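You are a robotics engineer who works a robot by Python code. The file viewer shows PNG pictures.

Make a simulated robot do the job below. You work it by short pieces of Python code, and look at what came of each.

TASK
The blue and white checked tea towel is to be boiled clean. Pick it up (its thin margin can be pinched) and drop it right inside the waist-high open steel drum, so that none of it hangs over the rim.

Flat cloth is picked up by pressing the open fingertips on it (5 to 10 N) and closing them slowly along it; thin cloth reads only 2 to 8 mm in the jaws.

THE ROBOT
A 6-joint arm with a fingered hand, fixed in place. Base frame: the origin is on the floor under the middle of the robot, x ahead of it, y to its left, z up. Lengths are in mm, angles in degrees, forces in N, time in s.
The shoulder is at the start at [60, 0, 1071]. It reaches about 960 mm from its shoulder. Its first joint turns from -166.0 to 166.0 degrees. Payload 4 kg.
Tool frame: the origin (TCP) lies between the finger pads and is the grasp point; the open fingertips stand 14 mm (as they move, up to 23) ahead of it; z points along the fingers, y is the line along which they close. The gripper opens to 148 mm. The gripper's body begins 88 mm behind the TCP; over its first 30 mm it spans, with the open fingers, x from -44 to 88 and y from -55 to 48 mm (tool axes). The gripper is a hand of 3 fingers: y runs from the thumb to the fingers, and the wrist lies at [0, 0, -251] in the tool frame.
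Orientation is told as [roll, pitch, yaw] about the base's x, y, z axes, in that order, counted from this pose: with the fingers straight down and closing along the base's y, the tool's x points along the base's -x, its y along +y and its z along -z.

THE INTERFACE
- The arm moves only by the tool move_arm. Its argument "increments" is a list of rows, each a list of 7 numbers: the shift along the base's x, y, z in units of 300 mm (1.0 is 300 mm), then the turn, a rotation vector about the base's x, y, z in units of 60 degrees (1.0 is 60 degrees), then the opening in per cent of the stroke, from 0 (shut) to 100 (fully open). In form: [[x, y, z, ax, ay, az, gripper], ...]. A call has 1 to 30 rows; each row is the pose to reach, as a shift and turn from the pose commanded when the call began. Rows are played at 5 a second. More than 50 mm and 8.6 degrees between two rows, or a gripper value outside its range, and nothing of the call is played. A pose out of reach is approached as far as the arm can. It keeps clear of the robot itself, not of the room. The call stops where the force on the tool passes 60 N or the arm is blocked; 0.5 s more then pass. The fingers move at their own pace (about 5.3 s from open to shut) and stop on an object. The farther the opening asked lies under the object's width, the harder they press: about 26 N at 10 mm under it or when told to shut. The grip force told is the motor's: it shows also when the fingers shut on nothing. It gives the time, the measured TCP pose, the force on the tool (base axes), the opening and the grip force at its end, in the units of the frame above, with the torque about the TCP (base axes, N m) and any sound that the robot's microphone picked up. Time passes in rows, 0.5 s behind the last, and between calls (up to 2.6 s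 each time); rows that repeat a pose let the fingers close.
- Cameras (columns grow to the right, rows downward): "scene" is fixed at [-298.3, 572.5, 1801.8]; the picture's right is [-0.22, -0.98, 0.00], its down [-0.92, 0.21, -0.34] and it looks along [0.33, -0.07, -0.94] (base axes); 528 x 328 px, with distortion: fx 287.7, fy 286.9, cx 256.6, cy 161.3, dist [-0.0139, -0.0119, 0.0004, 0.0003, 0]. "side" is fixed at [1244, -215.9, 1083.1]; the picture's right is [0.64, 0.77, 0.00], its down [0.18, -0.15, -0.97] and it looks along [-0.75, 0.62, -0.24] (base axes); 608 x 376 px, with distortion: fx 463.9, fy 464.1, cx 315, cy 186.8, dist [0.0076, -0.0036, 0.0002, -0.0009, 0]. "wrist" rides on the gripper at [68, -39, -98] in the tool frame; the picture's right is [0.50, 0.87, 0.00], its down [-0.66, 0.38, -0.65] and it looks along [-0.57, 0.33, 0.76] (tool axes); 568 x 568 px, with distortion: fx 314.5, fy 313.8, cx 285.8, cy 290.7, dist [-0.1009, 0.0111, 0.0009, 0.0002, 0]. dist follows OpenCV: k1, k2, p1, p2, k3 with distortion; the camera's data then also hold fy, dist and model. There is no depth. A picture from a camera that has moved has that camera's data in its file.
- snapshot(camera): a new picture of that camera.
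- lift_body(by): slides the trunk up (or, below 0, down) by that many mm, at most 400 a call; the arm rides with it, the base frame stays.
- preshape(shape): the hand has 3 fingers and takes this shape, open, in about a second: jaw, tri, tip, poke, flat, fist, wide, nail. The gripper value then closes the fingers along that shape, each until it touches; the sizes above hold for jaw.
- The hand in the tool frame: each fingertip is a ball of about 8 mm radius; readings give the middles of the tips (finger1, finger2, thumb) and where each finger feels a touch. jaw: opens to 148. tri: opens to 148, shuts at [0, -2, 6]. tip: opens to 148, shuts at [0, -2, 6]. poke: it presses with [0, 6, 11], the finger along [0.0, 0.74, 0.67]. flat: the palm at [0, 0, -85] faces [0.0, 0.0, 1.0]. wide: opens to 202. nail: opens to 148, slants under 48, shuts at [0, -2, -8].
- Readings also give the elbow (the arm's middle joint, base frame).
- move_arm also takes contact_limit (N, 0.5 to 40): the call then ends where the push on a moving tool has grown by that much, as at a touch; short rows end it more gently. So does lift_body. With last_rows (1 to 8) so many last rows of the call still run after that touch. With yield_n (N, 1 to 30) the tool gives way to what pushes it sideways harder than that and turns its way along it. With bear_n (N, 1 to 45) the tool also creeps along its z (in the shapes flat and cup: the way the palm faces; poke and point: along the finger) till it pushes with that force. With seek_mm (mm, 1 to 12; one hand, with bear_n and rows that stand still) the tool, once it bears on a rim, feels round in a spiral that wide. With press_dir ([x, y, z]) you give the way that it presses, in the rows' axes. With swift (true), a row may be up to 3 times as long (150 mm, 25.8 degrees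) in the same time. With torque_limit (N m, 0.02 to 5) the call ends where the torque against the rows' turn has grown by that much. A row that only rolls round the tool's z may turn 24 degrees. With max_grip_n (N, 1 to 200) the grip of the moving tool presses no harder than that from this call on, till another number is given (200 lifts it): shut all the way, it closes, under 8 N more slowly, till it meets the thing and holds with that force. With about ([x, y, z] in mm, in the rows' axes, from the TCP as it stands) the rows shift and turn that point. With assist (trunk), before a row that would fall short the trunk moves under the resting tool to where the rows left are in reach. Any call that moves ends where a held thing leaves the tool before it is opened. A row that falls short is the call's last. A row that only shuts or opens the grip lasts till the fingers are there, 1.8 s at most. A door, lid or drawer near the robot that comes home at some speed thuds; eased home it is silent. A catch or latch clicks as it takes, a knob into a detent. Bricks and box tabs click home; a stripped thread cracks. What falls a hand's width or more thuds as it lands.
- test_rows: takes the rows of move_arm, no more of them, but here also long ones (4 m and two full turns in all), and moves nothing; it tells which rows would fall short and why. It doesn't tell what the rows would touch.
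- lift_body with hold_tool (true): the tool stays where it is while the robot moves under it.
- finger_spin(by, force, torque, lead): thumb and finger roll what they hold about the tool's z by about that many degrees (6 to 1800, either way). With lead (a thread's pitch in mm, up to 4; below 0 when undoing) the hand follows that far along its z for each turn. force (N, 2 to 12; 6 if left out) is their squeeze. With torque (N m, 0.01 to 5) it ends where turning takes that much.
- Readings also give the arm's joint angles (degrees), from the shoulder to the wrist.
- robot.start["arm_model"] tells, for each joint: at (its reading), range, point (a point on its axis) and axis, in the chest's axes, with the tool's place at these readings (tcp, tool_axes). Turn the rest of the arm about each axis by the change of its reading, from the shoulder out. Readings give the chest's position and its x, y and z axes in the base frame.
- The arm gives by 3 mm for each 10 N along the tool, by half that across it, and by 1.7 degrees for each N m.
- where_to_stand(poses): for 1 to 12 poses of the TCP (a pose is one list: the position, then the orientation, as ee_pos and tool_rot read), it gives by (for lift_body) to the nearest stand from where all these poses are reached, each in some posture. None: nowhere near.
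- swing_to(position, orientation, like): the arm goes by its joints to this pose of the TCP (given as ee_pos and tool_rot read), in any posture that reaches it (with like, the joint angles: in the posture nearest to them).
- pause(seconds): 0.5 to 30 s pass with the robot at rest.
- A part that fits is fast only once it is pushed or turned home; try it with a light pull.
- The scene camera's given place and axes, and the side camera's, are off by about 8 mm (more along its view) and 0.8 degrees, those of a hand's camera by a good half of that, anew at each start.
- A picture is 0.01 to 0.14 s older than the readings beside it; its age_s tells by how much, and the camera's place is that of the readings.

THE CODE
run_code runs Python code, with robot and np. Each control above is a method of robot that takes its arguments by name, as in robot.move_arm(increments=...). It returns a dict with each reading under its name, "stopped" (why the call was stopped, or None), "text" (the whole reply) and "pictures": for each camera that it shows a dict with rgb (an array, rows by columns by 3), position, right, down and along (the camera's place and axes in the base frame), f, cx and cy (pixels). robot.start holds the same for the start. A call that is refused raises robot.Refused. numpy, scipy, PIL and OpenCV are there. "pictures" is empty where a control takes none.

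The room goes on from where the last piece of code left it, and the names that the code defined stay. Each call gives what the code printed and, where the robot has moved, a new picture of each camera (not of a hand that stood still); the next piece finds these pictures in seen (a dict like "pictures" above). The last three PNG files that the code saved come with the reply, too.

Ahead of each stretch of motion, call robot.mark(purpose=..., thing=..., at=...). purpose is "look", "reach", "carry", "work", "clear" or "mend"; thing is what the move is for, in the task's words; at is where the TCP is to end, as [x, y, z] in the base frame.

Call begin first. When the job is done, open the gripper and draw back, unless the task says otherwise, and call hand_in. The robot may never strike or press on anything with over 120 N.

Request:
begin()

```text
The code runs in /workdir/runs/start0.
time_s: 0.0
ee_pos: [178.6, 481.5, 1153.4]
tool_rot: [-0.1, 0.0, -0.1]
contact_force: [-0.2, -0.2, 0.9]
wrist_torque: [-0.05, 0.03, -0.01]
finger_gap: 148.0
gripper_force: 0.1
shape: jaw
fingertips: [[71.1, 41.0, 6.3], [-71.3, 41.3, 6.4], [0.1, -82.0, 5.8]]
joint angles: [-76.1, 21.8, 0.0, 77.9, -29.2, 96.3, -43.1]
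elbow: [103.1, 174.9, 1421.9]
trunk travel left (down, up): [-502.0, 88.0]
chest position: [0.1, 1.0, 1070.3]
chest axes: [[1.0, 0.0004, 0.0003], [-0.0004, 1.0, -0.0013], [-0.0003, 0.0013, 1.0]]
at 0 s; pictures: scene, wrist, side
```

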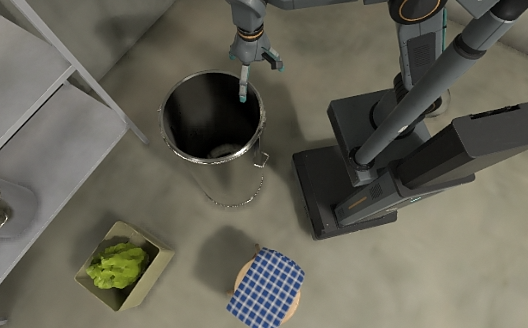

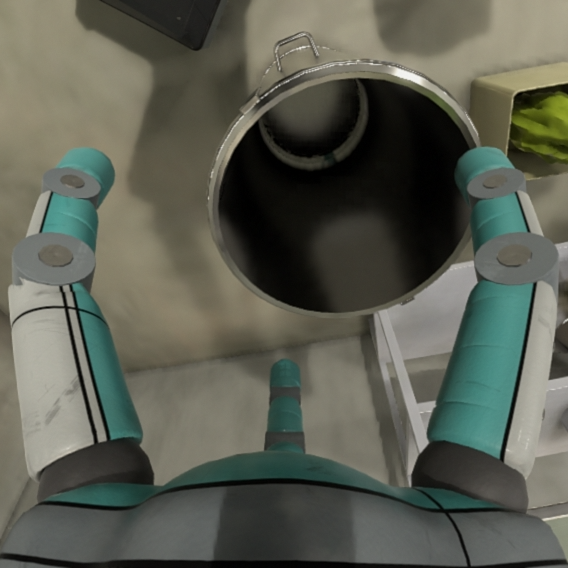

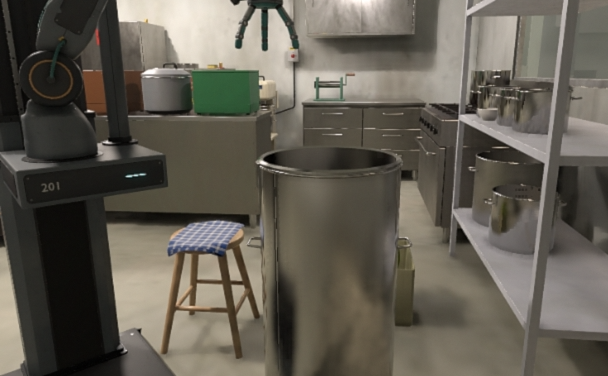

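```python
from PIL import Image
import cv2, json
S=robot.start
print(S.keys())
for k,v in S.items():
    if k!='pictures': print(k,v)
for c,p in S['pictures'].items():
    print(c,{k:v for k,v in p.items() if k!='rgb'})
def crop(p,box,s,name):
    im=Image.fromarray(np.asarray(p['rgb']).astype(np.uint8)).crop(box)
    im=im.resize((im.width*s,im.height*s),Image.BICUBIC); im.save(name)
P=S['pictures']
crop(P['scene'],(200,228,330,328),8,'a.png')
crop(P['side'],(150,200,280,370),6,'b.png')
crop(P['scene'],(140,50,300,220),6,'c.png')
```

```text
dict_keys(['stopped', 'text', 'time_s', 'ee_pos', 'tool_rot', 'contact_force', 'wrist_torque', 'finger_gap', 'gripper_force', 'shape', 'fingertips', 'joint angles', 'elbow', 'trunk travel left (down, up)', 'chest position', 'chest axes', 'pictures', 'arm_model'])
stopped None
text time_s: 0.0
ee_pos: [178.6, 481.5, 1153.4]
tool_rot: [-0.1, 0.0, -0.1]
contact_force: [-0.2, -0.2, 0.9]
wrist_torque: [-0.05, 0.03, -0.01]
finger_gap: 148.0
gripper_force: 0.1
shape: jaw
fingertips: [[71.1, 41.0, 6.3], [-71.3, 41.3, 6.4], [0.1, -82.0, 5.8]]
joint angles: [-76.1, 21.8, 0.0, 77.9, -29.2, 96.3, -43.1]
elbow: [103.1, 174.9, 1421.9]
trunk travel left (down, up): [-502.0, 88.0]
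chest position: [0.1, 1.0, 1070.3]
chest axes: [[1.0, 0.0004, 0.0003], [-0.0004, 1.0, -0.0013], [-0.0003, 0.0013, 1.0]]
time_s 0.0
ee_pos [178.6, 481.5, 1153.4]
tool_rot [-0.1, 0.0, -0.1]
contact_force [-0.2, -0.2, 0.9]
wrist_torque [-0.05, 0.03, -0.01]
finger_gap 148.0
gripper_force 0.1
shape jaw
fingertips [[71.1, 41.0, 6.3], [-71.3, 41.3, 6.4], [0.1, -82.0, 5.8]]
joint angles [-76.1, 21.8, 0.0, 77.9, -29.2, 96.3, -43.1]
elbow [103.1, 174.9, 1421.9]
trunk travel left (down, up) [-502.0, 88.0]
chest position [0.1, 1.0, 1070.3]
chest axes [[1.0, 0.0004, 0.0003], [-0.0004, 1.0, -0.0013], [-0.0003, 0.0013, 1.0]]
arm_model {'at': [-76.13, 21.79, 0.0, 77.86, -29.15, 96.28, -43.05], 'range': [[-164.0, 164.0], [-84.0, 118.0], [0.0, 0.0], [2.0, 147.0], [-164.0, 164.0], [-164.0, 164.0], [-172.0, 172.0]], 'point': [[60.3, -1.2, -165.5], [60.3, -1.4, 0.5], [70.8, 40.8, 109.8], [103.7, 173.3, 350.9], [128.8, 275.0, 371.3], [178.9, 478.0, 336.0], [178.9, 478.1, 266.0]], 'axis': [[-0.0003, 0.0013, -1.0], [-0.9708, 0.2398, 0.0006], [0.0, 0.0, 0.0], [-0.9708, 0.2398, 0.0006], [0.2363, 0.9573, -0.1665], [-0.6331, 0.592, -0.4987], [-0.0006, 0.0019, -1.0]], 'slides': [False, False, False, False, False, False, False], 'tcp': [178.8, 478.4, 85.3], 'tool_axes': [[-1.0, -0.0001, 0.0005], [-0.0001, 1.0, 0.0019], [-0.0006, 0.0019, -1.0]]}
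scene {'position': array([-298.3,  572.5, 1801.8]), 'right': array([-0.2209, -0.9753,  0.    ]), 'down': array([-0.9173,  0.2078, -0.3397]), 'along': array([ 0.3313, -0.075 , -0.9405]), 'f': 287.7, 'cx': 256.6, 'cy': 161.3, 'fy': 286.9, 'dist': array([-0.0139, -0.0119,  0.0004,  0.0003,  0.    ]), 'model': 'radial', 'age_s': 0.112}
wrist {'position': array([ 108.6,  443.1, 1251.1]), 'right': array([-0.5003,  0.8659, -0.0014]), 'down': array([0.6554, 0.3798, 0.6529]), 'along': array([ 0.5658,  0.3257, -0.7575]), 'f': 314.5, 'cx': 285.8, 'cy': 290.7, 'fy': 313.8, 'dist': array([-0.1009,  0.0111,  0.0009,  0.0002,  0.    ]), 'model': 'radial', 'age_s': 0.04}
side {'position': array([1244. , -215.9, 1083.1]), 'right': array([0.6357, 0.7719, 0.    ]), 'down': array([ 0.1832, -0.1508, -0.9714]), 'along': array([-0.7499,  0.6175, -0.2373]), 'f': 463.9, 'cx': 315.0, 'cy': 186.8, 'fy': 464.1, 'dist': array([ 0.0076, -0.0036,  0.0002, -0.0009,  0.    ]), 'model': 'radial', 'age_s': 0.116}
at 0 s; pictures: a.png, b.png, c.png
```

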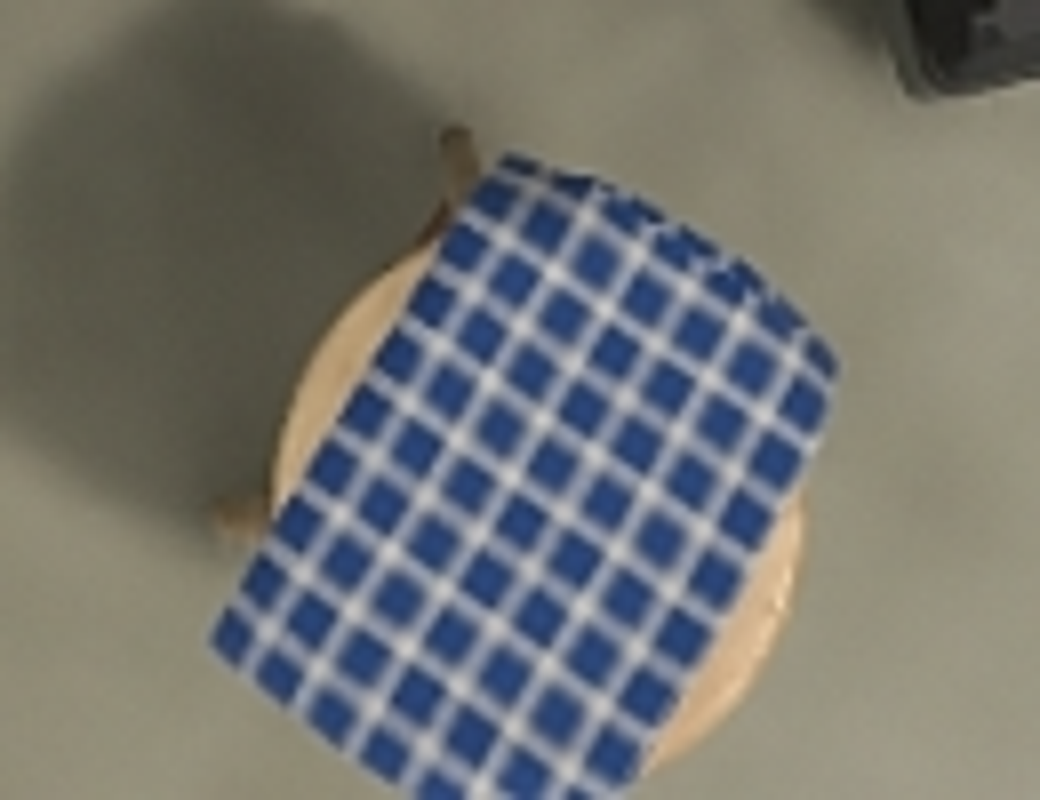

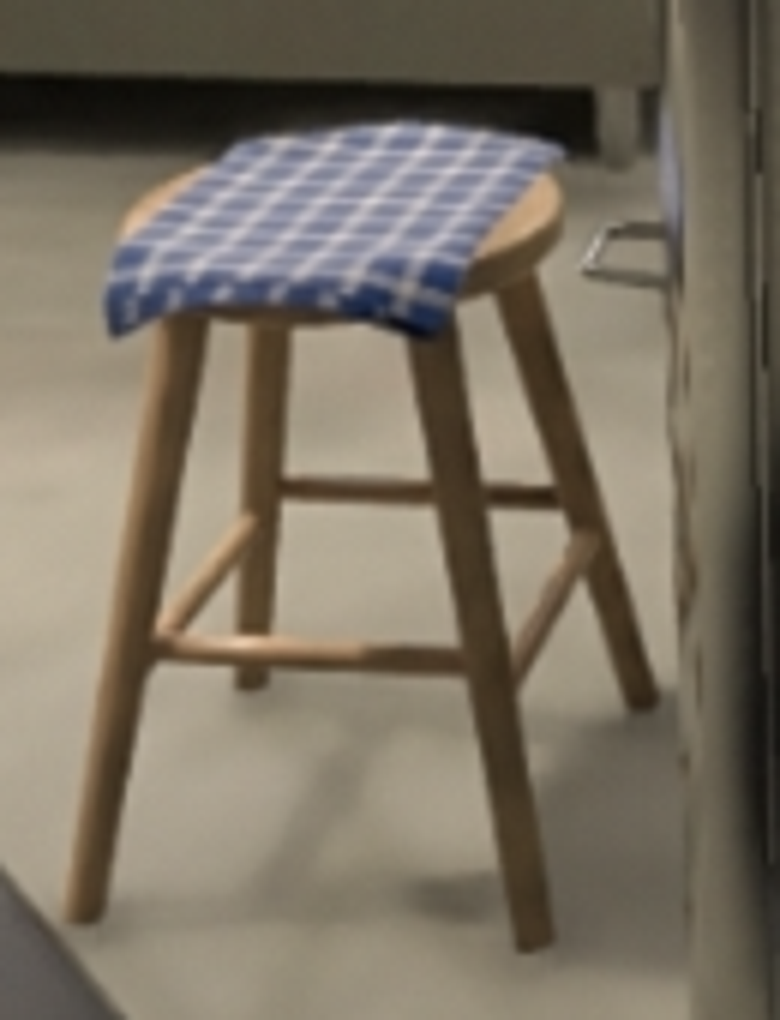

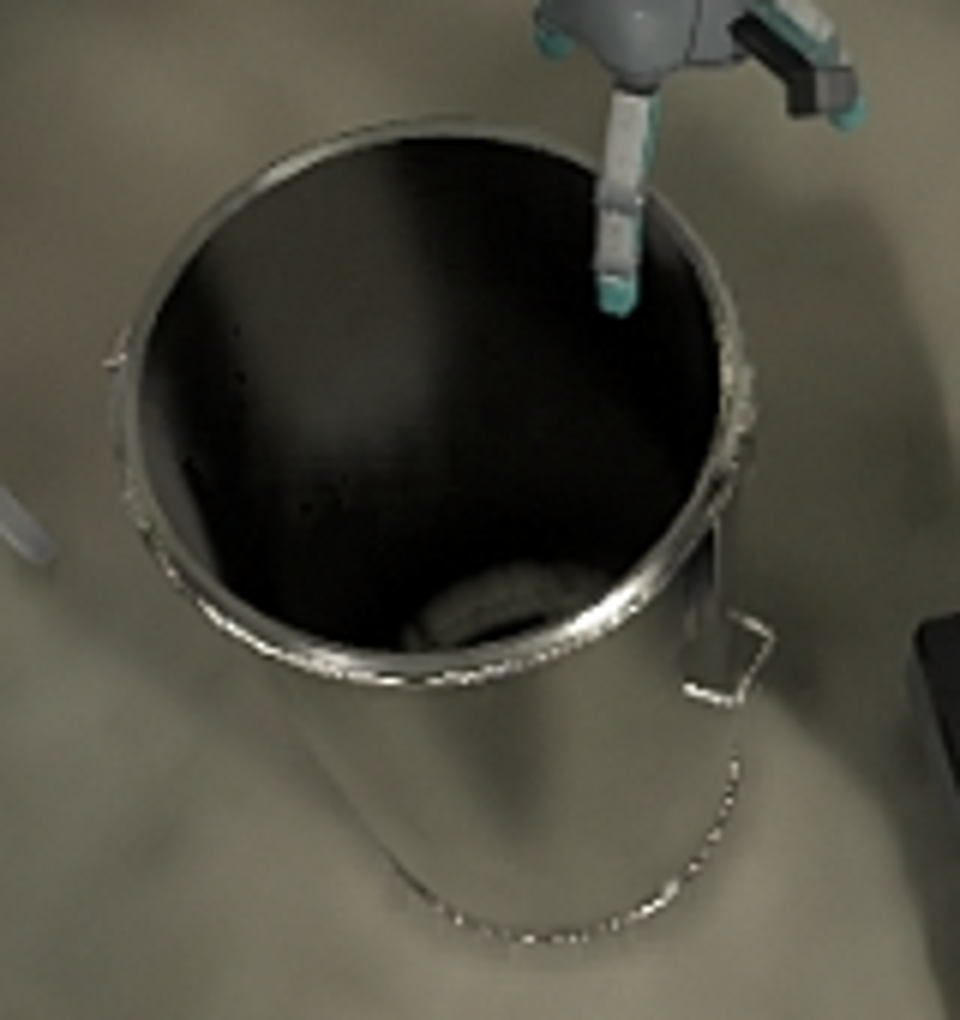

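```python
from scipy.optimize import least_squares
from scipy.spatial.transform import Rotation as Rot
def KK(p): return np.array([[p['f'],0,p['cx']],[0,p.get('fy',p['f']),p['cy']],[0,0,1.]])
def RR(p): return np.array([p['right'],p['down'],p['along']],float)
def ray(p,uv):
    x=cv2.undistortPoints(np.array([[uv]],float),KK(p),np.array(p['dist'],float))[0,0]
    d=RR(p).T@np.array([x[0],x[1],1]); return np.array(p['position'],float),d/np.linalg.norm(d)
def proj(p,X):
    X=np.atleast_2d(X).astype(float); Xc=(X-p['position'])@RR(p).T
    return cv2.projectPoints(Xc,np.zeros(3),np.zeros(3),KK(p),np.array(p['dist'],float))[0][:,0]
def onz(p,uv,z):
    o,d=ray(p,uv); return o+d*(z-o[2])/d[2]
def tri(*obs):
    A=np.zeros((3,3));b=np.zeros(3);rs=[ray(*o) for o in obs]
    for o,d in rs:
        M=np.eye(3)-np.outer(d,d);A+=M;b+=M@o
    X=np.linalg.solve(A,b)
    return X.round(1),[round(float(np.linalg.norm(np.cross(X-o,d))),1) for o,d in rs]
a=lambda u,v:(200+u/8-.5,228+v/8-.5)
b=lambda u,v:(150+u/6-.5,200+v/6-.5)
c=lambda u,v:(140+u/6-.5,50+v/6-.5)
sc,sd,wr=P['scene'],P['side'],P['wrist']
print('corner far left',tri((sc,a(208,642)),(sd,b(565,155))))
print('corner near left',tri((sc,a(505,153)),(sd,b(435,338))))
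print('corner near right',tri((sc,a(838,360)),(sd,b(112,335))))
print('foot',tri((sc,a(455,130)),(sd,b(535,948))), onz(sc,a(455,135),0),onz(sd,b(535,948),0))
print('foot',tri((sc,a(222,520)),(sd,b(642,708))), onz(sc,a(222,520),0),onz(sd,b(642,708),0))
for uv in [(88,920),(252,686)]: print(onz(sd,b(*uv),0))
# seat circle
def fitcirc(obs,x0):
    def f(x):
        t=np.linspace(0,2*np.pi,1440)
        C=np.c_[x[0]+x[3]*np.cos(t),x[1]+x[3]*np.sin(t),np.full_like(t,x[2])]
        r=[]
        for p,pts in obs:
            q=proj(p,C)
            for uv in pts: r.append(cv2.pointPolygonTest(q.astype(np.float32),(float(uv[0]),float(uv[1])),True))
        return r
    s=least_squares(f,x0,diff_step=1e-3); return s.x.round(1),np.round(s.fun,1)
print(fitcirc([(sc,[a(*q) for q in [(430,243),(350,305),(295,395),(272,490),(802,510),(795,610),(750,695),(660,770)]]),(sd,[b(*q) for q in [(125,215),(160,185),(205,165),(555,185),(560,205),(520,248),(475,268)]])],[-350,500,500,150]))
print(fitcirc([(sc,[c(*q) for q in [(440,137),(300,172),(200,250),(140,390),(175,540),(260,620),(400,650),(550,620),(660,535),(720,400),(690,265),(560,163)]]),
 (wr,[(218,205),(232,150),(275,103),(345,78),(410,90),(455,128),(230,258),(270,295),(335,313),(400,297),(450,258)]),
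 (sd,[(263,160),(394,159),(328,148),(328,170)])],[250,600,850,170]))
crop(P['side'],(240,130,420,200),6,'a.png')
```

```text
corner far left (array([-432.6,  750.2,  444.3]), [11.7, 11.7])
corner near left (array([-223.7,  535.5,  425.8]), [8.2, 8.2])
corner near right (array([-372. ,  384.3,  421.9]), [13.8, 13.8])
foot (array([-176.6,  557.4,   14.6]), [11.1, 11.1]) [-184.49187913  548.24366217    0.        ] [-190.98209722  578.06099489    0.        ]
foot (array([-401.8,  780.1,    6.7]), [12.3, 12.3]) [-408.223287    770.08350626    0.        ] [-407.25634127  797.91042631    0.        ]
[-407.79334746  365.43552235    0.        ]
[-627.58956142  583.88471373    0.        ]
(array([-412.3,  561.6,  444.4,  148. ]), array([ 0.2,  1.5,  2.4,  2.7, -0.6, -1.1, -0.3,  1.1,  1.9, -0. , -1. ,
       -3.3, -2.9, -0.6, -0.2]))
(array([256. , 624.5, 851.7, 181.8]), array([-1.7, -0.9, -0.1,  1.1,  1.3,  1.1,  2.3,  1.8,  1.1, -0.6, -1.7,
       -1.2,  1.8, -0.4, -1.5, -1.8, -0.1,  1. ,  1. ,  3.2,  1.3,  0.7,
       -1.3,  3.2, -6.8,  0.4,  0.5]))
at 0 s; pictures: a.png
```

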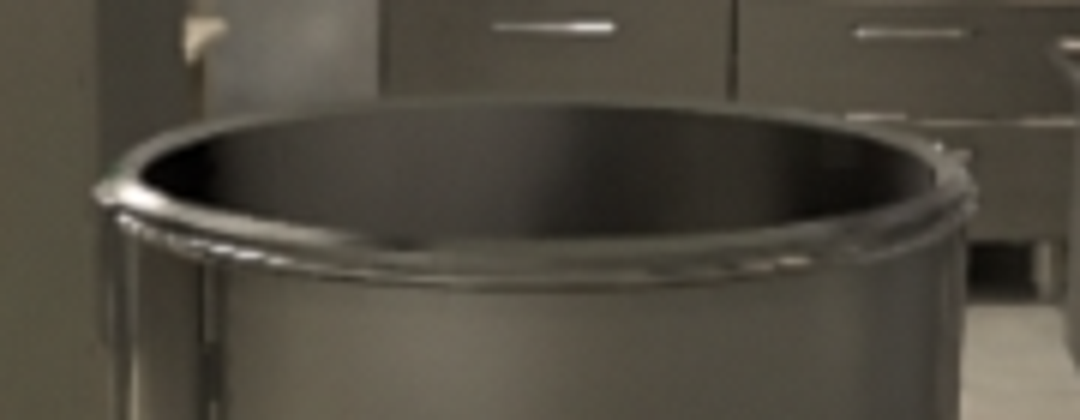

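```python
u=np.array([-472,562.]);u/=np.linalg.norm(u)
for r in [734,700,685,670,650]:
    xy=np.array([60,0])+u*r
    for yaw in [44]:
        try:
            o=robot.where_to_stand(poses=[[float(xy[0]),float(xy[1]),455,0,0,yaw],[float(xy[0]),float(xy[1]),560,0,0,yaw]])
            print(r,xy.round(),yaw,o['text'])
        except Exception as e: print(r,e)
print(robot.where_to_stand(poses=[[256,624,1170,0,0,0],[256,624,950,0,0,0]])['text'])
def rows_to(p0,wps,g0,step=45,rstep=8):
    # wps: list of (pos, yaw change from start, grip)
    rows=[];pp=np.array(p0,float);yy=0;gg=g0
    for p,y,g in wps:
        p=np.array(p,float);n=int(max(1,np.ceil(np.linalg.norm(p-pp)/step),np.ceil(abs(y-yy)/rstep)))
        for i in range(1,n+1):
            t=i/n;q=pp+(p-pp)*t
            rows.append([*((q-p0)/300).tolist(),0,0,(yy+(y-yy)*t)/60,gg+(g-gg)*t])
        pp,yy,gg=p,y,g
    return rows
p0=np.array(S['ee_pos'])
rows=rows_to(p0,[([-372,518,900],44,80)],100)
print(len(rows),robot.test_rows(increments=rows)['text'])
for uv in [(208,642),(505,153),(838,360),(640,780),(535,520)]: print(onz(sc,a(*uv),448).round())
```

```text
734 [-412.  562.] 44 by: None
700 [-390.  536.] 44 by: None
685 [-381.  525.] 44 by: None
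670 [-371.  513.] 44 by: None
650 [-358.  498.] 44 by: None
by: None
14 would fall short: row 7, 8, 9, 10, 11, 12, 13, 14 (row 7: the arm would meet the robot's body; short by 37.0 mm and 3.0 degrees; no clear posture reaches the last pose from here; with assist the robot looks for a place from which the rows are in reach)
fingertips at the last pose, as now bent (base frame): [[-452.0, 497.0, 896.0], [-350.0, 596.0, 896.0], [-315.0, 458.0, 896.0]]
[-438.  739.  448.]
[-229.  529.  448.]
[-376.  375.  448.]
[-552.  532.  448.]
[-418.  557.  448.]
at 0 s; pictures: scene, wrist, side
```

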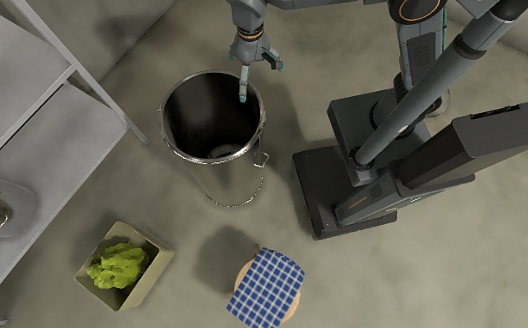

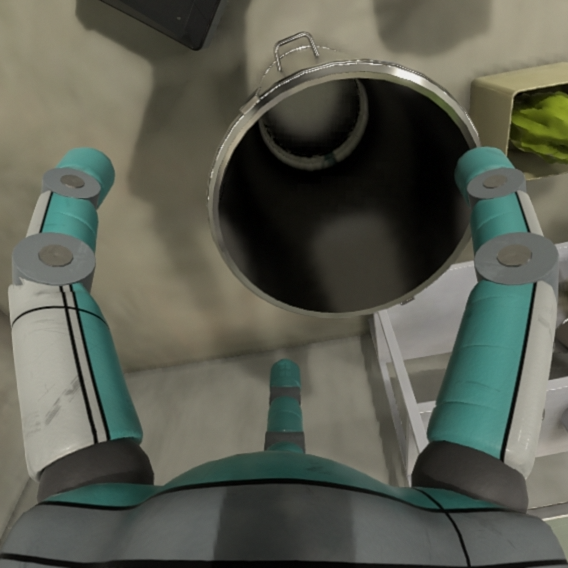

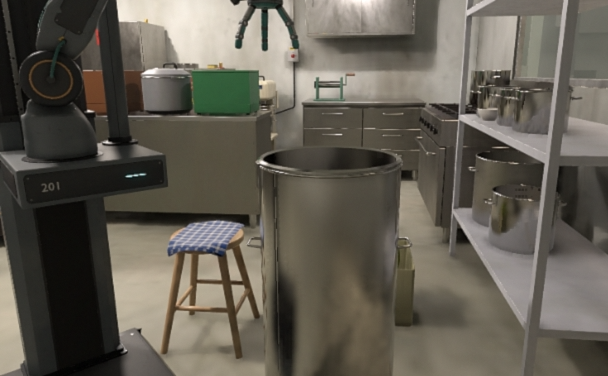

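```python
crop(P['scene'],(280,0,528,250),4,'a.png')
crop(P['side'],(0,0,220,376),3,'b.png')
print('pole base',tri((sc,(362,163)),(sd,(120,141))))
import time
def wts(*poses):
    try:
        return robot.where_to_stand(poses=[[float(x) for x in p] for p in poses])['by']
    except robot.Refused as e: return str(e)
t=time.time()
print(robot.where_to_stand(poses=[[256,624,1000,0,0,0]]))
for az in [90,100,110,115,120,125,130,135,140]:
    out=[]
    for r in [500,560,600,640,680]:
        xy=np.array([60,0])+r*np.array([np.cos(np.radians(az)),np.sin(np.radians(az))])
        out.append(wts([*xy,455,0,0,az-90]))
    print(az,out,round(time.time()-t,1))
```

```text
pole base (array([-64.3, 168.5, 906.3]), [6.0, 6.0])
{'stopped': None, 'text': 'by: None', 'by': None, 'pictures': {}}
90 [-100.0, -300.0, -300.0, -300.0, None] 0.4
100 [-100.0, -300.0, -300.0, -300.0, None] 0.8
110 [None, None, None, None, None] 1.1
115 [None, None, None, None, None] 1.4
120 [None, None, None, None, None] 1.7
125 [None, None, None, None, None] 2.0
130 [None, None, None, None, None] 2.4
135 [None, None, None, None, None] 2.7
140 [None, None, None, None, None] 3.1
at 0 s; pictures: scene, wrist, side, a.png, b.png
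```

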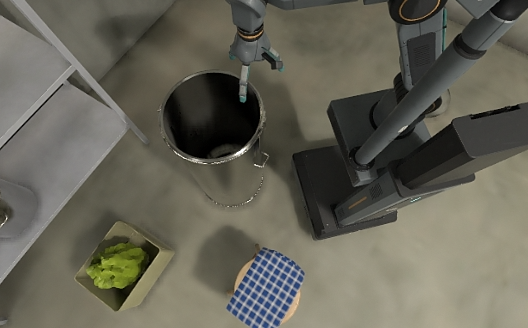

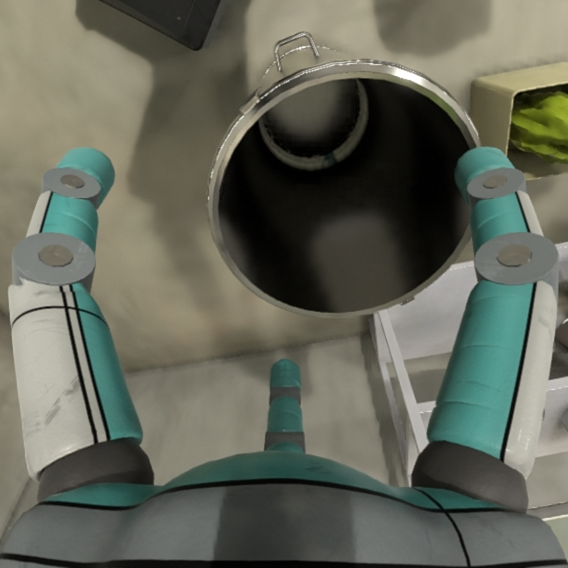

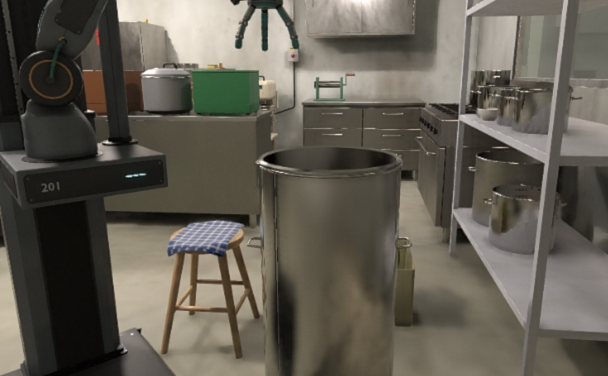

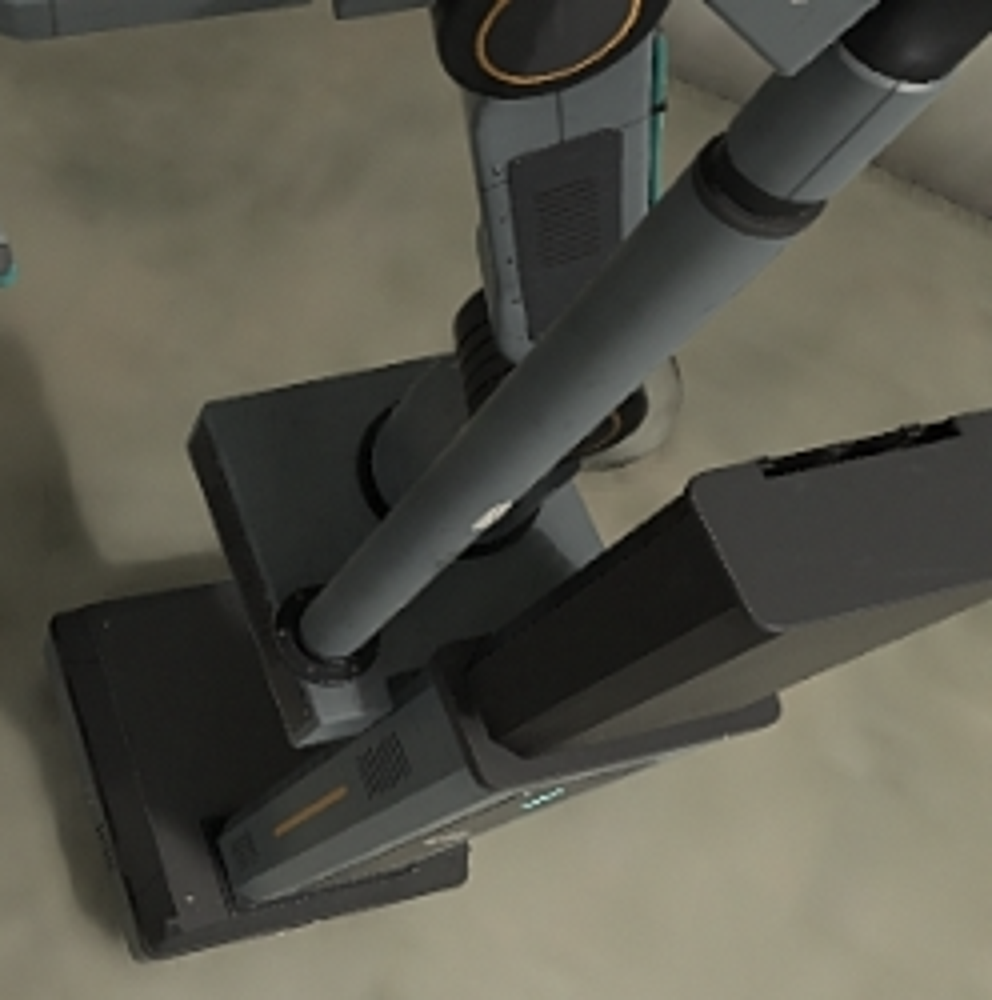

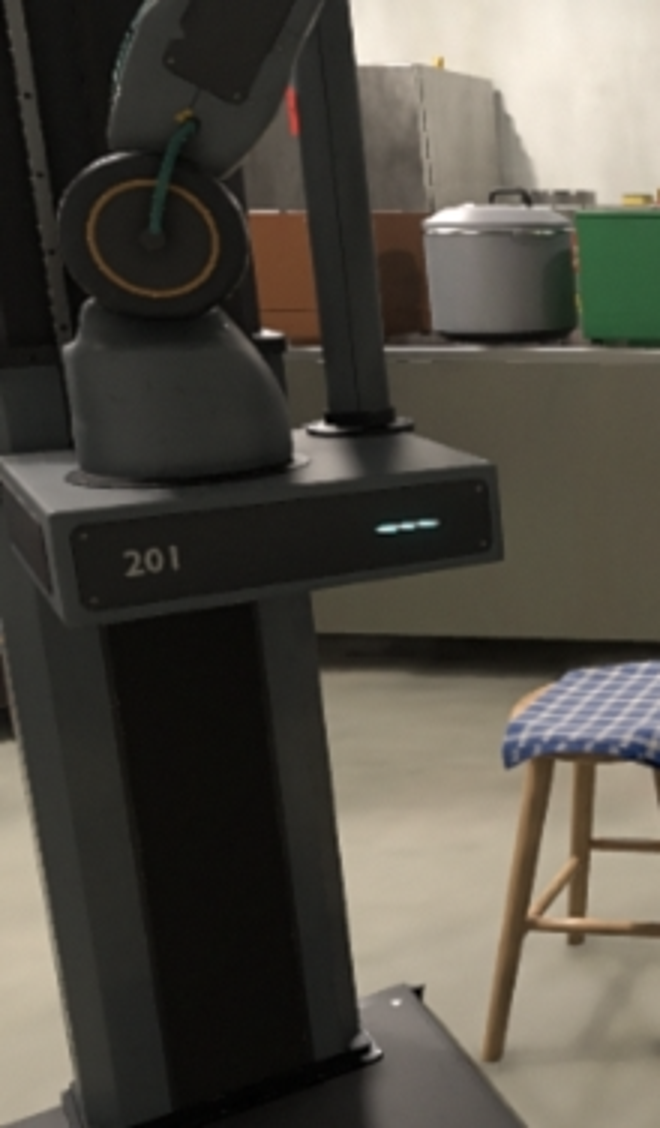

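```python
AM=S['arm_model']
def fk(q,chest):
    pts=[np.array(p,float) for p in AM['point']];ax=[np.array(p,float) for p in AM['axis']]
    tcp=np.array(AM['tcp'],float);T=np.array(AM['tool_axes'],float).T
    for i in range(7):
        if np.linalg.norm(ax[i])<.5: continue
        R=Rot.from_rotvec(ax[i]/np.linalg.norm(ax[i])*np.radians(q[i]-AM['at'][i])).as_matrix();o=pts[i].copy()
        for j in range(i+1,7): pts[j]=o+R@(pts[j]-o);ax[j]=R@ax[j]
        tcp=o+R@(tcp-o);T=R@T
    return tcp+chest,T,[p+chest for p in pts]
R0=np.diag([-1.,1,-1])
def rpy2R(r): return Rot.from_euler('xyz',r,degrees=True).as_matrix()@R0
def R2rpy(R): return Rot.from_matrix(R@R0.T).as_euler('xyz',degrees=True)
def ik(p,R,q0,chest):
    idx=[0,1,3,4,5,6]
    def f(x):
        q=np.zeros(7);q[idx]=x;t,T,_=fk(q,chest)
        return np.r_[t-p,300*Rot.from_matrix(T@R.T).as_rotvec()]
    s=least_squares(f,np.array(q0,float)[idx]);q=np.zeros(7);q[idx]=s.x
    return q,np.linalg.norm(s.fun)
# azimuth limit
rows=[]
r0=np.hypot(p0[0]-60,p0[1])
azs=np.arange(90,116,1.)
for az in azs:
    q=np.array([60+r0*np.cos(np.radians(az)),r0*np.sin(np.radians(az)),p0[2]])
    rows.append([*((q-p0)/300).tolist(),0,0,(az-76)/60,100])
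o=robot.test_rows(increments=rows);print(o)
# handle
crop(wr,(250,15,350,95),10,'a.png')
print('handle1',tri((sc,c(772,637)),(wr,(276,44))),'handle2',tri((sc,c(738,700)),(wr,(308,34))))
print(tri((sc,c(738,700)),(wr,(308,34)),(sd,b(605,228))),tri((sc,c(772,637)),(wr,(276,44)),(sd,b(585,268))))
def toolR(az,dip,roll=0):
    # z towards azimuth az, dipping by dip; y up (thumb below) for roll 0
    z=np.array([np.cos(np.radians(az))*np.cos(np.radians(dip)),np.sin(np.radians(az))*np.cos(np.radians(dip)),-np.sin(np.radians(dip))])
    x=np.array([-np.sin(np.radians(az)),np.cos(np.radians(az)),0]);y=np.cross(z,x)
    return np.c_[x,y,z]@Rot.from_euler('z',roll,degrees=True).as_matrix()
for az in [140,150,155,160,170]:
  for dip in [0,10,20]:
    R=toolR(az,dip);p=np.array([-245,538,440.])
    print(az,dip,R2rpy(R).round(),wts([*p,*R2rpy(R)]),(p-251*R[:,2]).round(),ik(p,R,[-100,60,0,100,-29,96,-43],np.array([0,1,700.]))[0].round())
```

```text
{'stopped': None, 'text': "would fall short: row 16, 17, 18, 19, 20, 21, 22, 23, 24, 25, 26 (row 16: the arm would meet the robot's body; short by 8.0 mm and 1.0 degrees; no clear posture reaches the last pose from here; it does with the tool turned by [-19.0, 23.0, 0.0] degrees about the base axes; with assist the robot looks for a place from which the rows are in reach)\nfingertips at the last pose, as now bent (base frame): [[-231.0, 435.0, 1149.0], [-120.0, 525.0, 1149.0], [-98.0, 385.0, 1149.0]]", 'would fall short': "row 16, 17, 18, 19, 20, 21, 22, 23, 24, 25, 26 (row 16: the arm would meet the robot's body; short by 8.0 mm and 1.0 degrees; no clear posture reaches the last pose from here; it does with the tool turned by [-19.0, 23.0, 0.0] degrees about the base axes; with assist the robot looks for a place from which the rows are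 in reach)", 'fingertips at the last pose, as now bent (base frame)': [[-231.0, 435.0, 1149.0], [-120.0, 525.0, 1149.0], [-98.0, 385.0, 1149.0]], 'pictures': {}}
handle1 (array([121.2, 429.6, 653.3]), [2.7, 2.7]) handle2 (array([ 83.6, 464.5, 645.1]), [4.1, 4.1])
(array([ 92. , 467.4, 604.6]), [11.0, 8.9, 10.0]) (array([133.2, 430.3, 604.3]), [10.4, 10.1, 10.4])
140 0 [90.  0. 50.] -300.0 [-53. 377. 440.] [-107.   77.    0.  110.    6. -117.   36.]
140 10 [80.  0. 50.] -200.0 [-56. 379. 484.] [-107.   70.    0.  114.   -2. -100.   29.]
140 20 [70.  0. 50.] None [-64. 386. 526.] [-108.   64.    0.  116.   -8.  -83.   24.]
150 0 [90.  0. 60.] -300.0 [-28. 412. 440.] [-102.   77.    0.  104.  -12. -110.   35.]
150 10 [80.  0. 60.] -300.0 [-31. 414. 484.] [-102.   71.    0.  108.  -19.  -95.   29.]
150 20 [70.  0. 60.] -200.0 [-41. 420. 526.] [-104.   65.    0.  111.  -25.  -79.   26.]
155 0 [90.  0. 65.] -300.0 [-18. 432. 440.] [-100.   77.    0.  101.  -20. -108.   36.]
155 10 [80. -0. 65.] -300.0 [-21. 434. 484.] [-101.   71.    0.  105.  -27.  -93.   31.]
155 20 [70.  0. 65.] -200.0 [-31. 438. 526.] [-102.   65.    0.  108.  -34.  -78.   28.]
160 0 [90.  0. 70.] -300.0 [ -9. 452. 440.] [ -99.   78.    0.   97.  -28. -106.   38.]
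160 10 [80.  0. 70.] -300.0 [-13. 453. 484.] [-99.  72.   0. 101. -35. -91.  34.]
160 20 [70.  0. 70.] -300.0 [-23. 457. 526.] [-100.   66.    0.  104.   95.   77. -192.]
170 0 [90. -0. 80.] -400.0 [  2. 494. 440.] [ -97.   79.    0.   88.   74.  104. -200.]
170 10 [80.  0. 80.] -400.0 [ -2. 495. 484.] [ -97.   73.    0.   92.   77.   91. -193.]
170 20 [70.  0. 80.] -300.0 [-13. 497. 526.] [ -98.   68.    0.   95.   80.   77. -184.]
at 0 s; pictures: scene, wrist, side, a.png
```

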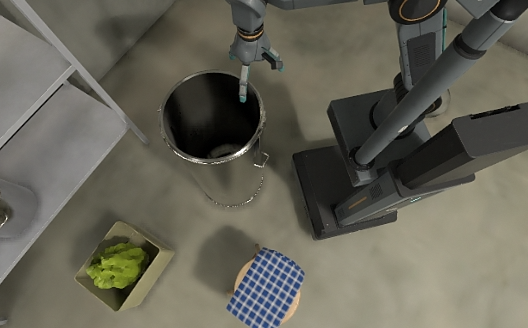

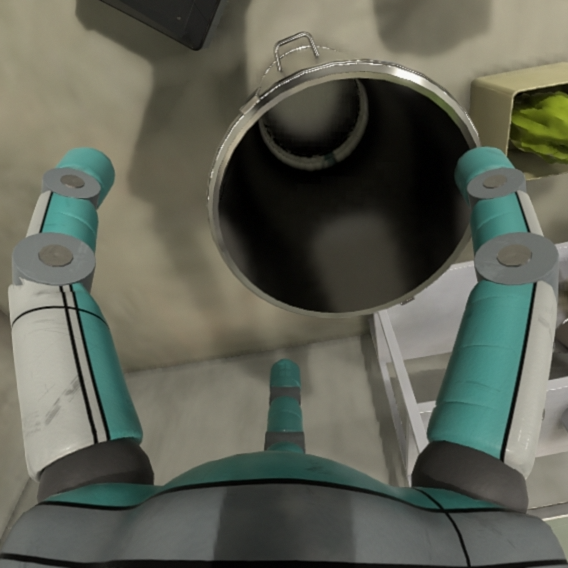

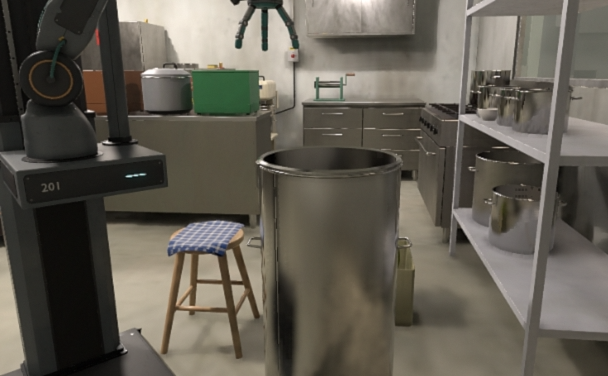

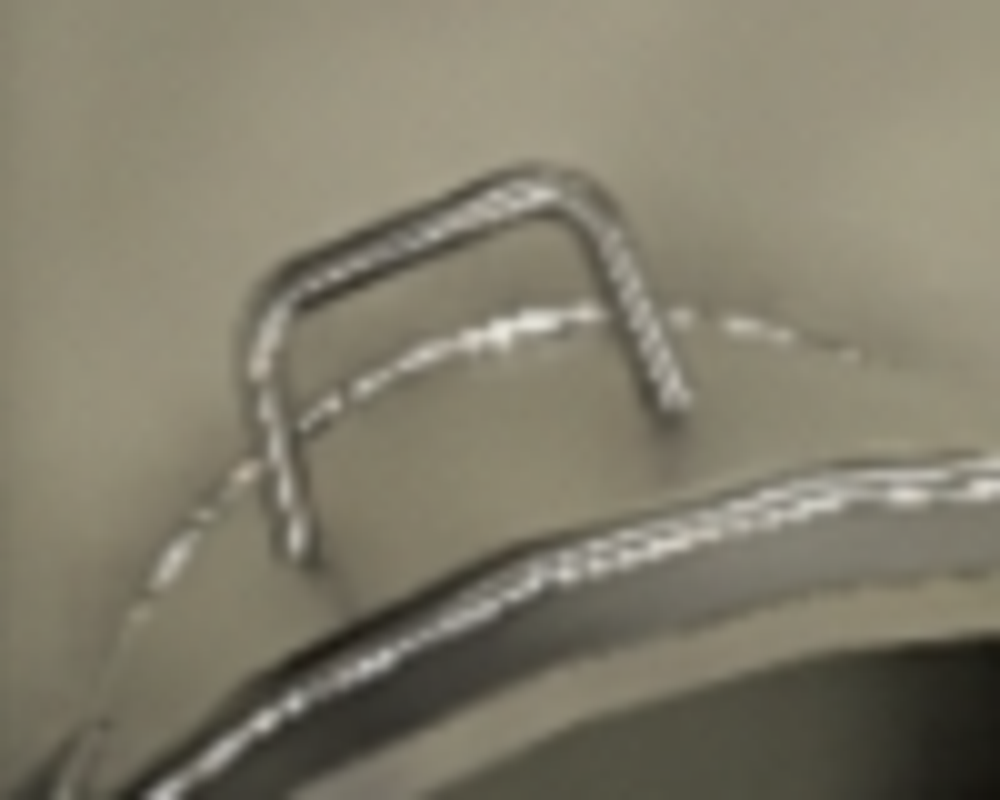

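```python
from scipy.spatial.transform import Slerp
def mkrows(pc,Rc,poses):
    return [[*((np.array(p)-pc)/300).tolist(),*(Rot.from_matrix(R@Rc.T).as_rotvec(degrees=True)/60).tolist(),float(g)] for p,R,g in poses]
def ease(n,k=0.6):
    t=np.arange(1,n+1)/n; return (1-k)*t+k*(3*t*t-2*t**3)
def seg(pa,Ra,ga,pb,Rb,gb,n,wrist=False,k=0.6):
    sl=Slerp([0,1],Rot.from_matrix([Ra,Rb]));out=[];pa=np.array(pa,float);pb=np.array(pb,float)
    L=251 if wrist else 0
    wa=pa-L*Ra[:,2];wb=pb-L*Rb[:,2]
    for t in ease(n,k):
        R=sl(min(t,1)).as_matrix();out.append((wa+(wb-wa)*t+L*R[:,2],R,ga+(gb-ga)*t))
    return out
def steps(pc,Rc,poses):
    ps=[pc]+[p for p,_,_ in poses];Rs=[Rc]+[R for _,R,_ in poses]
    return max(np.linalg.norm(ps[i+1]-ps[i]) for i in range(len(poses))).round(1),max(np.degrees(Rot.from_matrix(Rs[i+1]@Rs[i].T).magnitude()) for i in range(len(poses))).round(1)
def sim(poses,q,chest,every=2):
    for i,(p,R,g) in enumerate(poses):
        q,e=ik(p,R,q,chest);_,_,pts=fk(q,chest)
        if i%every==0 or i==len(poses)-1: print(i,p.round(),q.round(),round(e,1),'elbow',pts[3].round(),'wrist',pts[5].round())
    return q
pc=np.array(S['ee_pos']);Rc=rpy2R(S['tool_rot'])
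Rg=toolR(145,5,120)
p1=np.array([-195,503,900.])
poses=seg(pc,Rc,100,p1,Rg,62,18,wrist=True)
print(steps(pc,Rc,poses));sim(poses,S['joint angles'],np.array(S['chest position']))
print(robot.test_rows(increments=mkrows(pc,Rc,poses))['text'])
print(wts([-195,503,440,*R2rpy(Rg)],[-250,540,440,*R2rpy(Rg)]))
```

```text
(np.float64(39.5), np.float64(7.4))
0 [ 163.  479. 1140.] [-77.  22.   0.  81. -26.  93. -40.] 0.0 elbow [ 102.  174. 1421.] wrist [ 174.  479. 1391.]
2 [ 117.  472. 1104.] [-78.  21.   0.  90. -14.  84. -34.] 0.0 elbow [  97.  170. 1424.] wrist [ 160.  468. 1350.]
4 [  56.  467. 1060.] [-80.  21.   0. 100.   2.  73. -30.] 0.0 elbow [  91.  172. 1424.] wrist [ 141.  455. 1296.]
6 [ -10.  466. 1018.] [-83.  23.   0. 110.  25.  61. -32.] 0.0 elbow [  85.  186. 1417.] wrist [ 118.  438. 1232.]
8 [-73. 469. 983.] [-85.  28.   0. 118.  52.  56. -45.] 0.0 elbow [  78.  215. 1400.] wrist [  94.  421. 1163.]
10 [-125.  477.  955.] [-89.  35.   0. 124.  78.  61. -65.] 0.0 elbow [  67.  255. 1371.] wrist [  70.  403. 1094.]
12 [-161.  487.  933.] [-92.  43.   0. 127.  92.  74. -80.] 0.0 elbow [  51.  296. 1330.] wrist [  47.  387. 1030.]
14 [-183.  495.  917.] [-95.  51.   0. 127.  98.  90. -90.] 0.0 elbow [  32.  328. 1286.] wrist [ 28. 373. 975.]
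16 [-193.  501.  904.] [-97.  58.   0. 126.  99. 103. -97.] 0.0 elbow [  16.  348. 1249.] wrist [ 14. 363. 935.]
17 [-195.  503.  900.] [-98.  60.   0. 126.  99. 108. -99.] 0.0 elbow [  11.  354. 1236.] wrist [ 10. 360. 922.]
every row is in reach
fingertips at the last pose, as now bent (base frame): [[-162.0, 565.0, 942.0], [-194.0, 501.0, 819.0], [-244.0, 449.0, 942.0]]
-300.0
at 0 s; pictures: scene, wrist, side
```

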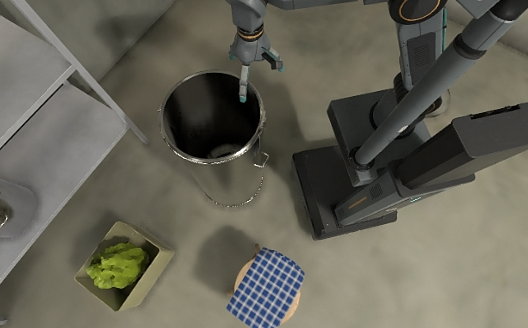

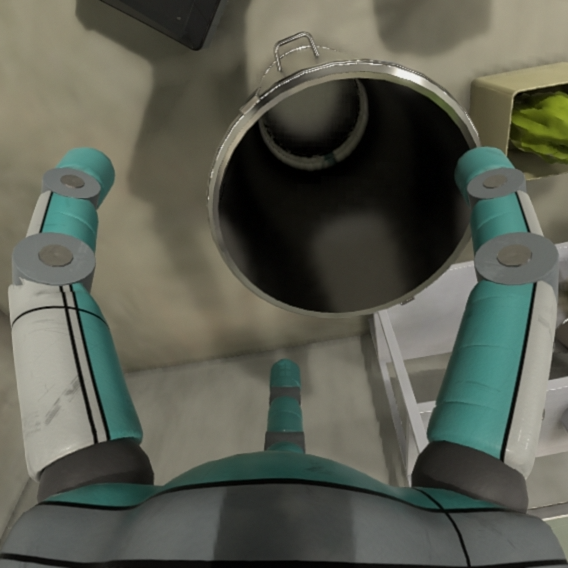

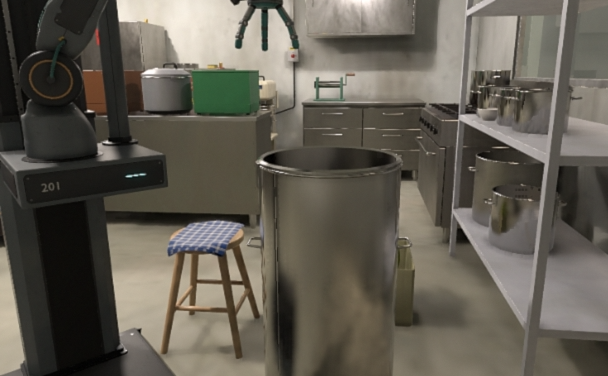

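```python
robot.mark(purpose='reach',thing='blue and white checked tea towel',at=p1.tolist())
o=robot.move_arm(increments=mkrows(pc,Rc,poses));print(o['text'])
pc,Rc,gc=poses[-1]
o1=o
```

```text
time_s: 5.0
ee_pos: [-194.1, 503.4, 902.3]
tool_rot: [-80.0, 59.7, -116.5]
contact_force: [0.3, -0.4, 0.1]
wrist_torque: [-0.01, 0.02, -0.01]
finger_gap: 91.6
gripper_force: 0.2
shape: jaw
fingertips: [[46.1, 27.0, 6.0], [-46.3, 26.9, 6.6], [-0.6, -53.5, 6.3]]
joint angles: [-97.8, 59.3, 0.0, 126.6, 98.5, 108.2, -99.1]
elbow: [10.9, 353.4, 1239.4]
joints allow a turn about the tool's z of: [270.0, -70.0]
trunk travel left (down, up): [-502.0, 88.0]
chest position: [-0.4, 1.2, 1070.3]
chest axes: [[1.0, 0.0, 0.0007], [0.0, 1.0, -0.0015], [-0.0007, 0.0015, 1.0]]
at 5 s; pictures: scene, wrist, side
```

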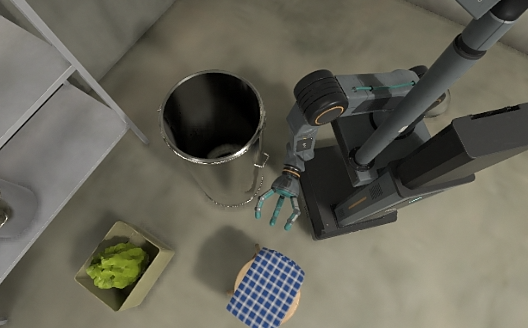

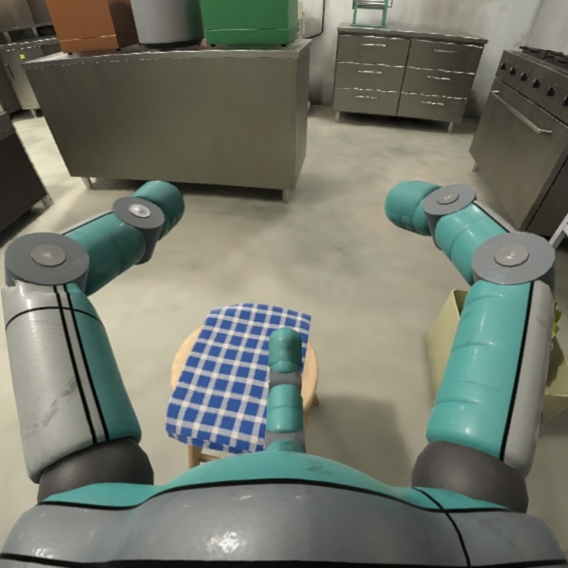

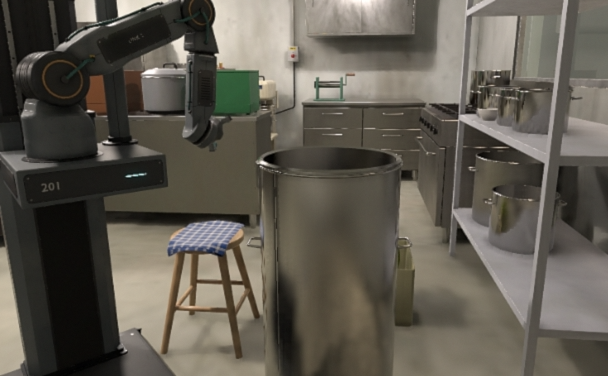

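```python
W1=seen['wrist'];SC1=seen['scene'];SD1=seen['side']
robot.mark(purpose='reach',thing='blue and white checked tea towel',at=[-195,503,550])
o=robot.lift_body(by=-350);print(o['text'])
```

```text
time_s: 9.6
ee_pos: [-192.6, 502.6, 551.7]
tool_rot: [-80.0, 59.7, -116.5]
contact_force: [0.2, 0.4, 0.3]
wrist_torque: [0.01, -0.01, -0.01]
finger_gap: 91.6
gripper_force: 0.1
shape: jaw
fingertips: [[46.1, 27.0, 6.0], [-46.3, 26.9, 6.6], [-0.6, -53.5, 6.3]]
joint angles: [-97.8, 59.2, 0.0, 126.7, 98.5, 108.2, -99.0]
elbow: [10.8, 352.7, 890.2]
trunk travel left (down, up): [-152.0, 438.0]
chest position: [-0.6, 0.2, 720.4]
chest axes: [[1.0, 0.0, 0.0008], [0.0, 1.0, -0.0015], [-0.0008, 0.0015, 1.0]]
at 10 s; pictures: scene, wrist, side
```

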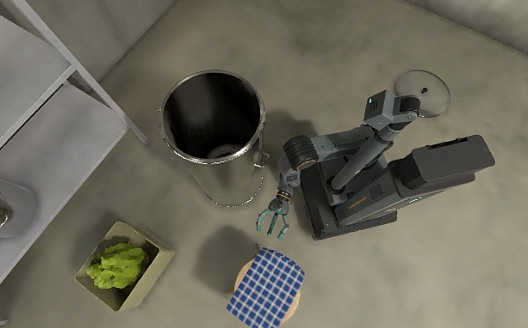

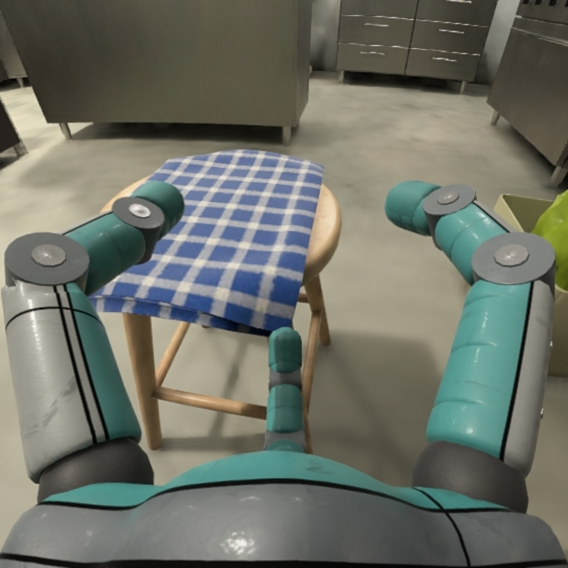

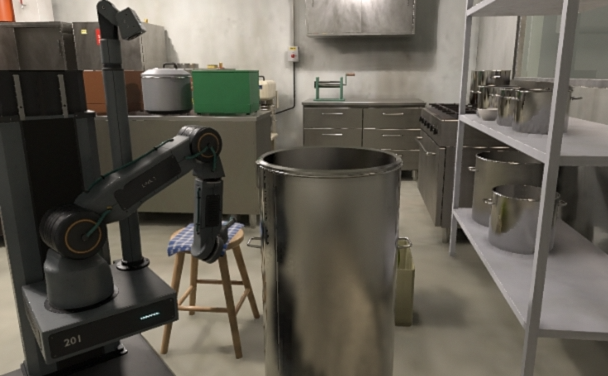

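```python
W2=seen['wrist'];SC2=seen['scene'];SD2=seen['side'];o2=o
pc=pc+np.array([0,0,-350.])
for W in (W1,W2): print({k:v for k,v in W.items() if k!='rgb'})
crop(W1,(160,295,330,465),6,'a.png')
crop(W2,(150,190,350,360),6,'b.png')
crop(SC2,(225,190,315,290),10,'c.png')
```

```text
{'position': array([-120.8,  451.7,  988.6]), 'right': array([0.5745, 0.8185, 0.0018]), 'down': array([ 0.5882, -0.4114, -0.6963]), 'along': array([-0.5692,  0.4012, -0.7177]), 'f': 314.5, 'cx': 285.8, 'cy': 290.7, 'fy': 313.8, 'dist': array([-0.1009,  0.0111,  0.0009,  0.0002,  0.    ]), 'model': 'radial', 'age_s': 0.033}
{'position': array([-120.7,  450.4,  639.8]), 'right': array([0.5755, 0.8177, 0.0025]), 'down': array([ 0.5869, -0.411 , -0.6976]), 'along': array([-0.5695,  0.403 , -0.7164]), 'f': 314.5, 'cx': 285.8, 'cy': 290.7, 'fy': 313.8, 'dist': array([-0.1009,  0.0111,  0.0009,  0.0002,  0.    ]), 'model': 'radial', 'age_s': 0.016}
at 10 s; pictures: a.png, b.png, c.png
```

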